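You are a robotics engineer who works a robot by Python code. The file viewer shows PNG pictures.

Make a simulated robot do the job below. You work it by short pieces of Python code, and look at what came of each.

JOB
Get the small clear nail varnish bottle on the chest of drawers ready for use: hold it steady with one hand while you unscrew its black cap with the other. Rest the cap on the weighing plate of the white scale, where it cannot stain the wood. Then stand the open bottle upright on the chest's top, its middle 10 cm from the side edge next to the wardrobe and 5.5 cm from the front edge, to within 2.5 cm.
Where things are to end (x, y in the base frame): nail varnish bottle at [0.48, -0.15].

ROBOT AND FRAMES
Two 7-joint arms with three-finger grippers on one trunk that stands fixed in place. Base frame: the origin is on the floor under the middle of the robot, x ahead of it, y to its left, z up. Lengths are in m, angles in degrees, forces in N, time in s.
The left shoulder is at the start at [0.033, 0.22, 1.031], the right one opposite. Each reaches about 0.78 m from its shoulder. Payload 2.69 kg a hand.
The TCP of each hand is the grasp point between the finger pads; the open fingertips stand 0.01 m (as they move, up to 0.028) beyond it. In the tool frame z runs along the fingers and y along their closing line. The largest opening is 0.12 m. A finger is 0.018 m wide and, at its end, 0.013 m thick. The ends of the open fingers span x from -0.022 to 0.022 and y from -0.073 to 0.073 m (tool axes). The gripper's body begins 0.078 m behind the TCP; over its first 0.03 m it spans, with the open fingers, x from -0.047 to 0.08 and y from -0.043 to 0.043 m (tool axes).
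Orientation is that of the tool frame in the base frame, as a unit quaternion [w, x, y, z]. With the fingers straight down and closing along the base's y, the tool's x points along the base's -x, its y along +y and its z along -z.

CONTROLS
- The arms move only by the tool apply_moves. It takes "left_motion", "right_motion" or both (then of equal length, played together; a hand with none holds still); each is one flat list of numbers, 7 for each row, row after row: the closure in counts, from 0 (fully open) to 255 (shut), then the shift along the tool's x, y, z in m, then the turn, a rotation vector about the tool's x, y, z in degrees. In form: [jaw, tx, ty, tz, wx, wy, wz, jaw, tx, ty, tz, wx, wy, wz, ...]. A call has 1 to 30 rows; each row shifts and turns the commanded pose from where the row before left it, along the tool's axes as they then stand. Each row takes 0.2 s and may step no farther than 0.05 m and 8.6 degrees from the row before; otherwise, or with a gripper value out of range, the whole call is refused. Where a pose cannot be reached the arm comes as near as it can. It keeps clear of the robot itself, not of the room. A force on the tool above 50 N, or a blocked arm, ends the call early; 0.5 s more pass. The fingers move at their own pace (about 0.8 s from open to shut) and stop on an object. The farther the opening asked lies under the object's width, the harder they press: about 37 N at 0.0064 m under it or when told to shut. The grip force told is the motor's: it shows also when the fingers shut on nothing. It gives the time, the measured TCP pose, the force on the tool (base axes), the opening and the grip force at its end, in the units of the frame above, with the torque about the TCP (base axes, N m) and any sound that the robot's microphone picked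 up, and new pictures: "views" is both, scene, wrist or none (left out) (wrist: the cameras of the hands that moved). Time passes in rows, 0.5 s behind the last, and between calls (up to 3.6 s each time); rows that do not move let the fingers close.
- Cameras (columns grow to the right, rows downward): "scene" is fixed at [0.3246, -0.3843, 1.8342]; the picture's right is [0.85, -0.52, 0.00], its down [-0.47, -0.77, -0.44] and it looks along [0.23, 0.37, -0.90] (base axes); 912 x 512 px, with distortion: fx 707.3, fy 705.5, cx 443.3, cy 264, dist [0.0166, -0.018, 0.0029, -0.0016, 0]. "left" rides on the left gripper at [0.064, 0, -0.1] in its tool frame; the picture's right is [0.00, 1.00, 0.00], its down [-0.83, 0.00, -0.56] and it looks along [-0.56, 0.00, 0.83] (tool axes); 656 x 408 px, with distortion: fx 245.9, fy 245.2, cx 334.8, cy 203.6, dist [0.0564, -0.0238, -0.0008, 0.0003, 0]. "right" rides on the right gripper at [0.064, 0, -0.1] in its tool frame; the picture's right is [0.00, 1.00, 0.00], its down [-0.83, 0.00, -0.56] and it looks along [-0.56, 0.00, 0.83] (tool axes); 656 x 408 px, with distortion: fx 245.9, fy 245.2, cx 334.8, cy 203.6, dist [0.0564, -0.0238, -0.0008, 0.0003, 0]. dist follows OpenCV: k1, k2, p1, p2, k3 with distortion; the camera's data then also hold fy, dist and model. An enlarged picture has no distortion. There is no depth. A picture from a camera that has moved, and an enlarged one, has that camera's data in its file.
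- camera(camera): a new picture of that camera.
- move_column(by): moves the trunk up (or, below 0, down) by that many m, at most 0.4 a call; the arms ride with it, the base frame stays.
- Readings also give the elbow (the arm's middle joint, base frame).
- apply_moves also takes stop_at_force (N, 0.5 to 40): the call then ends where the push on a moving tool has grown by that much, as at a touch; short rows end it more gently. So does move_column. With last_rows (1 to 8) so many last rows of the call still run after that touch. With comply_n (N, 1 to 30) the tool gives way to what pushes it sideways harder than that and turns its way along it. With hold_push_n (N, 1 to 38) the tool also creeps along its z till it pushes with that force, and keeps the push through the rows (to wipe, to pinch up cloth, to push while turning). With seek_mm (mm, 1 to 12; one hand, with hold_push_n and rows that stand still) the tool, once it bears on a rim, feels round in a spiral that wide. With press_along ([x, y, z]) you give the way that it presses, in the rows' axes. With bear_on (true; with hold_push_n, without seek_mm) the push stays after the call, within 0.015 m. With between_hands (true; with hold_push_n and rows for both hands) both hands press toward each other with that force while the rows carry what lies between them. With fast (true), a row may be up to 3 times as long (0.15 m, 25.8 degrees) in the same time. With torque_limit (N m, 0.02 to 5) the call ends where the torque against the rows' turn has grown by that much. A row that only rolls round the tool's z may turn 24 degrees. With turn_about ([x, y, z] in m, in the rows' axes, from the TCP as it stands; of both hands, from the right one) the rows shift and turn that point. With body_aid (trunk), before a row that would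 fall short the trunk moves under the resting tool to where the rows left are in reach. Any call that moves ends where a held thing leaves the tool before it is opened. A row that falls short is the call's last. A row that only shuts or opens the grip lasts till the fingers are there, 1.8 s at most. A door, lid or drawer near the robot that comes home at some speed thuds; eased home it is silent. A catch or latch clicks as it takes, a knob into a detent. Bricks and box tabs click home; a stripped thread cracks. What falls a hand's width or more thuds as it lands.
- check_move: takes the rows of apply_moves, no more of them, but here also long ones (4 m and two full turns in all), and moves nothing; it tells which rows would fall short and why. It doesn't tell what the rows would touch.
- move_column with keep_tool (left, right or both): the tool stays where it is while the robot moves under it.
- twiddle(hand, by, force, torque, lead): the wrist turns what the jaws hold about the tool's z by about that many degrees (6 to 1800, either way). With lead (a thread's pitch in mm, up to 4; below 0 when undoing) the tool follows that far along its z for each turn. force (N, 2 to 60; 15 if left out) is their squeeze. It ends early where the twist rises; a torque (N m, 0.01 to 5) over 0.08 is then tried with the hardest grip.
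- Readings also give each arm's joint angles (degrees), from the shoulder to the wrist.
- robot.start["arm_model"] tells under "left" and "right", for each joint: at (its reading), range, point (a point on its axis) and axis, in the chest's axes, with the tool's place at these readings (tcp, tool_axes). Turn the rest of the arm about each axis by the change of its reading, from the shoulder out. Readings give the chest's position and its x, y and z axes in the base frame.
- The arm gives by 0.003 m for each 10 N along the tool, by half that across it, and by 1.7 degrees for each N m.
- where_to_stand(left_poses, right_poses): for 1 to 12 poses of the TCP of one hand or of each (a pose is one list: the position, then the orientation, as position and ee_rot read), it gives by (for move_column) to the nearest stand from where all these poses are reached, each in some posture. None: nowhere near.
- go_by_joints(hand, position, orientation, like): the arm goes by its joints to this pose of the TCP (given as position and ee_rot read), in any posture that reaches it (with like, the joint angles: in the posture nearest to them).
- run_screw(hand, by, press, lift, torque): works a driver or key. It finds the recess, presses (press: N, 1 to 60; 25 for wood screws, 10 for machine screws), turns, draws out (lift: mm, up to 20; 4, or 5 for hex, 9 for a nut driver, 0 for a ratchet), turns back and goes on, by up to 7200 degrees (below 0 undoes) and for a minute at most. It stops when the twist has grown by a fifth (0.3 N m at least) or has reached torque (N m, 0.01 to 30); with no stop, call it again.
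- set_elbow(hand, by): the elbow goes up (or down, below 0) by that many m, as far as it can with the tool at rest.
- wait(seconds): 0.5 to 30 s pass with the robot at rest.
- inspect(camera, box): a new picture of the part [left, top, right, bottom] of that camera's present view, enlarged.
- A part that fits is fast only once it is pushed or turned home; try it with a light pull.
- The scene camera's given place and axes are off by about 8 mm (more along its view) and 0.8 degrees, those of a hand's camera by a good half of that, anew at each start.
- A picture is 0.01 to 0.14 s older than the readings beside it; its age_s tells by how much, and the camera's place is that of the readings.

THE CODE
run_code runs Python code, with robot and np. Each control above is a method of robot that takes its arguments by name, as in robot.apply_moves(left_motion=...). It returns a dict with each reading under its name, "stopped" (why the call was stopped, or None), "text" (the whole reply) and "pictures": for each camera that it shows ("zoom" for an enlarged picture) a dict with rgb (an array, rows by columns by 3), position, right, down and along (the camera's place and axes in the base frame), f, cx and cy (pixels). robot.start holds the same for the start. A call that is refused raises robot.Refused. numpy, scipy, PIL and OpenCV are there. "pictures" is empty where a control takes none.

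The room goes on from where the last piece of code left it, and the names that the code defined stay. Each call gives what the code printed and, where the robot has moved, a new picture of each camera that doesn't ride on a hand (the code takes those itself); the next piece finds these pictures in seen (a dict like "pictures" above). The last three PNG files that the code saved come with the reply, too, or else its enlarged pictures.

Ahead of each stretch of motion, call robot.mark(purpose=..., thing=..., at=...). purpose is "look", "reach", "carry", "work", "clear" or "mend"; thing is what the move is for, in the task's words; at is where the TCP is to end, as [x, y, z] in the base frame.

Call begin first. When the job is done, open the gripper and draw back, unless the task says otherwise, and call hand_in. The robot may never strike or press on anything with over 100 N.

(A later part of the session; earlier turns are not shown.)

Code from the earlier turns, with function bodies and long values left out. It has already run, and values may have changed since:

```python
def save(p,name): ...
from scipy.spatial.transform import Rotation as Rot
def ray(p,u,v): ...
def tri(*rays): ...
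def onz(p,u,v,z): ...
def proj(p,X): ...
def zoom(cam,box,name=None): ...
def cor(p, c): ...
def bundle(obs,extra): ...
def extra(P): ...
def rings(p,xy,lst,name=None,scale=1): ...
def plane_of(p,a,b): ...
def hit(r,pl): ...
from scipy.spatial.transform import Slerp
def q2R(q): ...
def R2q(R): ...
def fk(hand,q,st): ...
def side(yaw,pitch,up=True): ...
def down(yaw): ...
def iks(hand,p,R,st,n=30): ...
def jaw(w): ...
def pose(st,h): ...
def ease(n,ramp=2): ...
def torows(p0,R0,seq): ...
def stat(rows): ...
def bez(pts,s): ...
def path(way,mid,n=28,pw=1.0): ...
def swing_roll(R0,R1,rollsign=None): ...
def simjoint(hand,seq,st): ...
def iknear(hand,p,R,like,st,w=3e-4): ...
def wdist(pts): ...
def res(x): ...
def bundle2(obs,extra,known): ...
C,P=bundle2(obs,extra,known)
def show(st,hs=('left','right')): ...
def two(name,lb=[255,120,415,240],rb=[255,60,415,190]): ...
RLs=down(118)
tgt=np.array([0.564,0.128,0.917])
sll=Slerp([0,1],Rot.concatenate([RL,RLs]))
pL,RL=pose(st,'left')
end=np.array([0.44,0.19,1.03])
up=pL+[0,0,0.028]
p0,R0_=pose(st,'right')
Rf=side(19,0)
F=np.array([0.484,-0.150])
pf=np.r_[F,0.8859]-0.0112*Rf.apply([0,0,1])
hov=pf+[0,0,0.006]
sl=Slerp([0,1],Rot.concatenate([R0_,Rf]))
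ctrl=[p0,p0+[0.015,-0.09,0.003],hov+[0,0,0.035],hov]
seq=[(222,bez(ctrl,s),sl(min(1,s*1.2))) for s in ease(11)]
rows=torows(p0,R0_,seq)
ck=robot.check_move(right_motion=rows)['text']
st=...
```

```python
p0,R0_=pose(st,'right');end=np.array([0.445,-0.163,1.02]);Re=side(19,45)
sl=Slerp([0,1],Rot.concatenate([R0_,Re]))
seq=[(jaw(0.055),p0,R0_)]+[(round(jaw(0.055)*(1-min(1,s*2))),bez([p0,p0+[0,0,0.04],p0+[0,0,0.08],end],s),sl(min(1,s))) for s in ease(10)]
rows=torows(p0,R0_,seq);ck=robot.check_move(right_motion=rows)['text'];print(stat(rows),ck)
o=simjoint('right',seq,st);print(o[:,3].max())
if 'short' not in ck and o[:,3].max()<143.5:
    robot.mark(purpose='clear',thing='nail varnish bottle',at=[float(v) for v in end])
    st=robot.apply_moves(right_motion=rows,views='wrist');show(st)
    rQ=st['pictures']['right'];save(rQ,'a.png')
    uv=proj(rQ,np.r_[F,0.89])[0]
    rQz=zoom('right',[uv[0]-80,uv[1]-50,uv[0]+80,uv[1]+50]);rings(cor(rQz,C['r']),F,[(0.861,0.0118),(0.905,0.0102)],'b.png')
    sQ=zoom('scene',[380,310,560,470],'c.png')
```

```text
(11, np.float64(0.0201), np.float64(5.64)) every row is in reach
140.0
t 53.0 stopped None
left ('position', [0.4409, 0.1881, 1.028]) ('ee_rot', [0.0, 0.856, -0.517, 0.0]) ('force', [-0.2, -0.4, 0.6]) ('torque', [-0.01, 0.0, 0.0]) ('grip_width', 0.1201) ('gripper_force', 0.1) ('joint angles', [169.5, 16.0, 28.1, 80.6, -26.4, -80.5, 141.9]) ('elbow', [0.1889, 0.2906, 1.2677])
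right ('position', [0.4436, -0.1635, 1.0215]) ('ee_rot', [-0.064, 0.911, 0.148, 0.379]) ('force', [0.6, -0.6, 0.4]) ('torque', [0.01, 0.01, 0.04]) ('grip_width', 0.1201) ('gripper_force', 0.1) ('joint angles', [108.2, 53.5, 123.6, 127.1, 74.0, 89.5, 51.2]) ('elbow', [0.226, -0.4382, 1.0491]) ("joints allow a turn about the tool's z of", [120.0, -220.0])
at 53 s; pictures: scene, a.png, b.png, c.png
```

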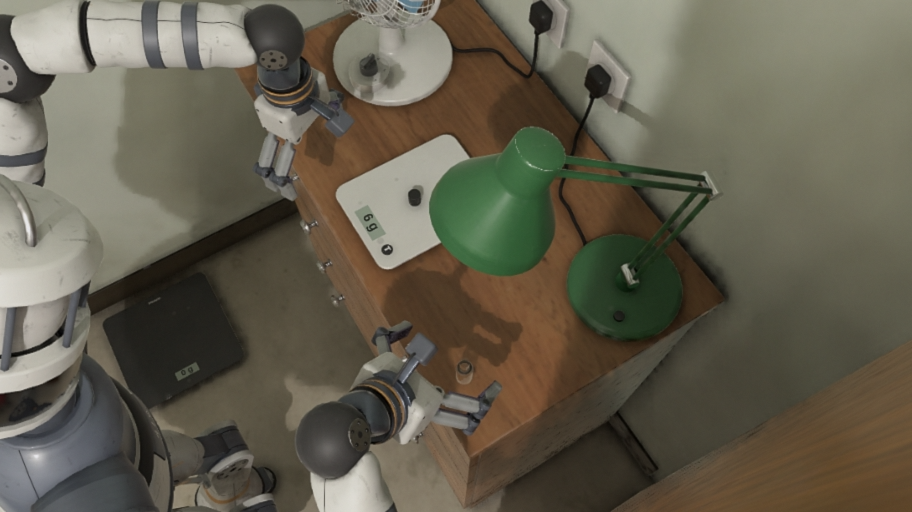

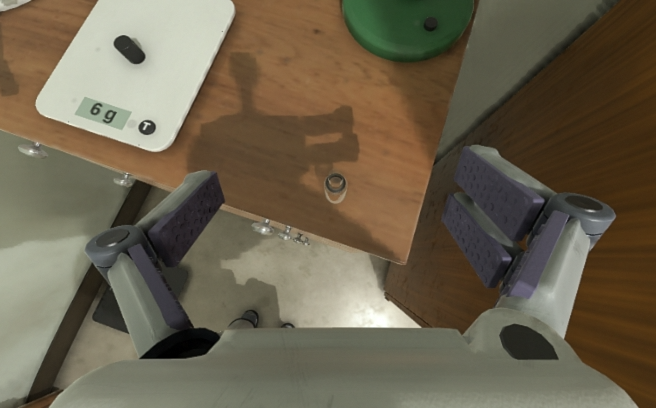

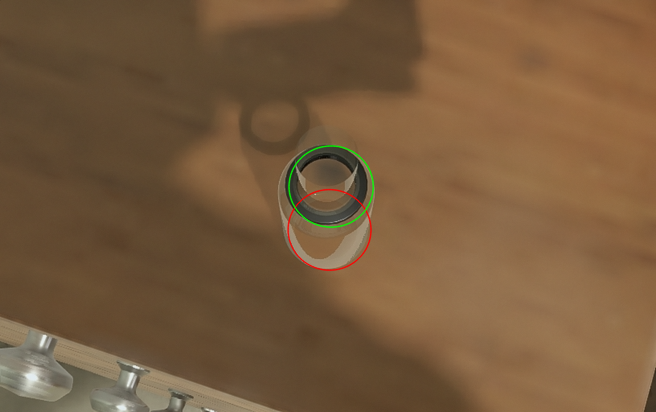

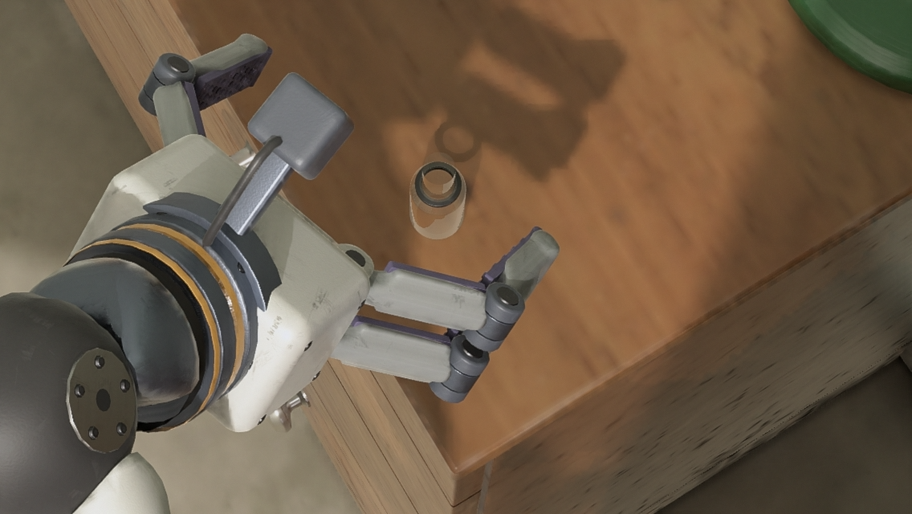

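```python
b=onz(cor(rQz,C['r']),326,230,0.861);c_=onz(cor(rQ,C['r']),406,264,0.861)
print('bottle',b,'corner',c_,'from front',round(b[0]-c_[0],3),'from side',round(b[1]-c_[1],3))
```

```text
bottle [ 0.4835 -0.1493  0.861 ] corner [ 0.4327 -0.248   0.861 ] from front 0.051 from side 0.099
at 53 s; pictures: none, as the robot has not moved
```

Request:
hand_in()

```text
Handed in.
```

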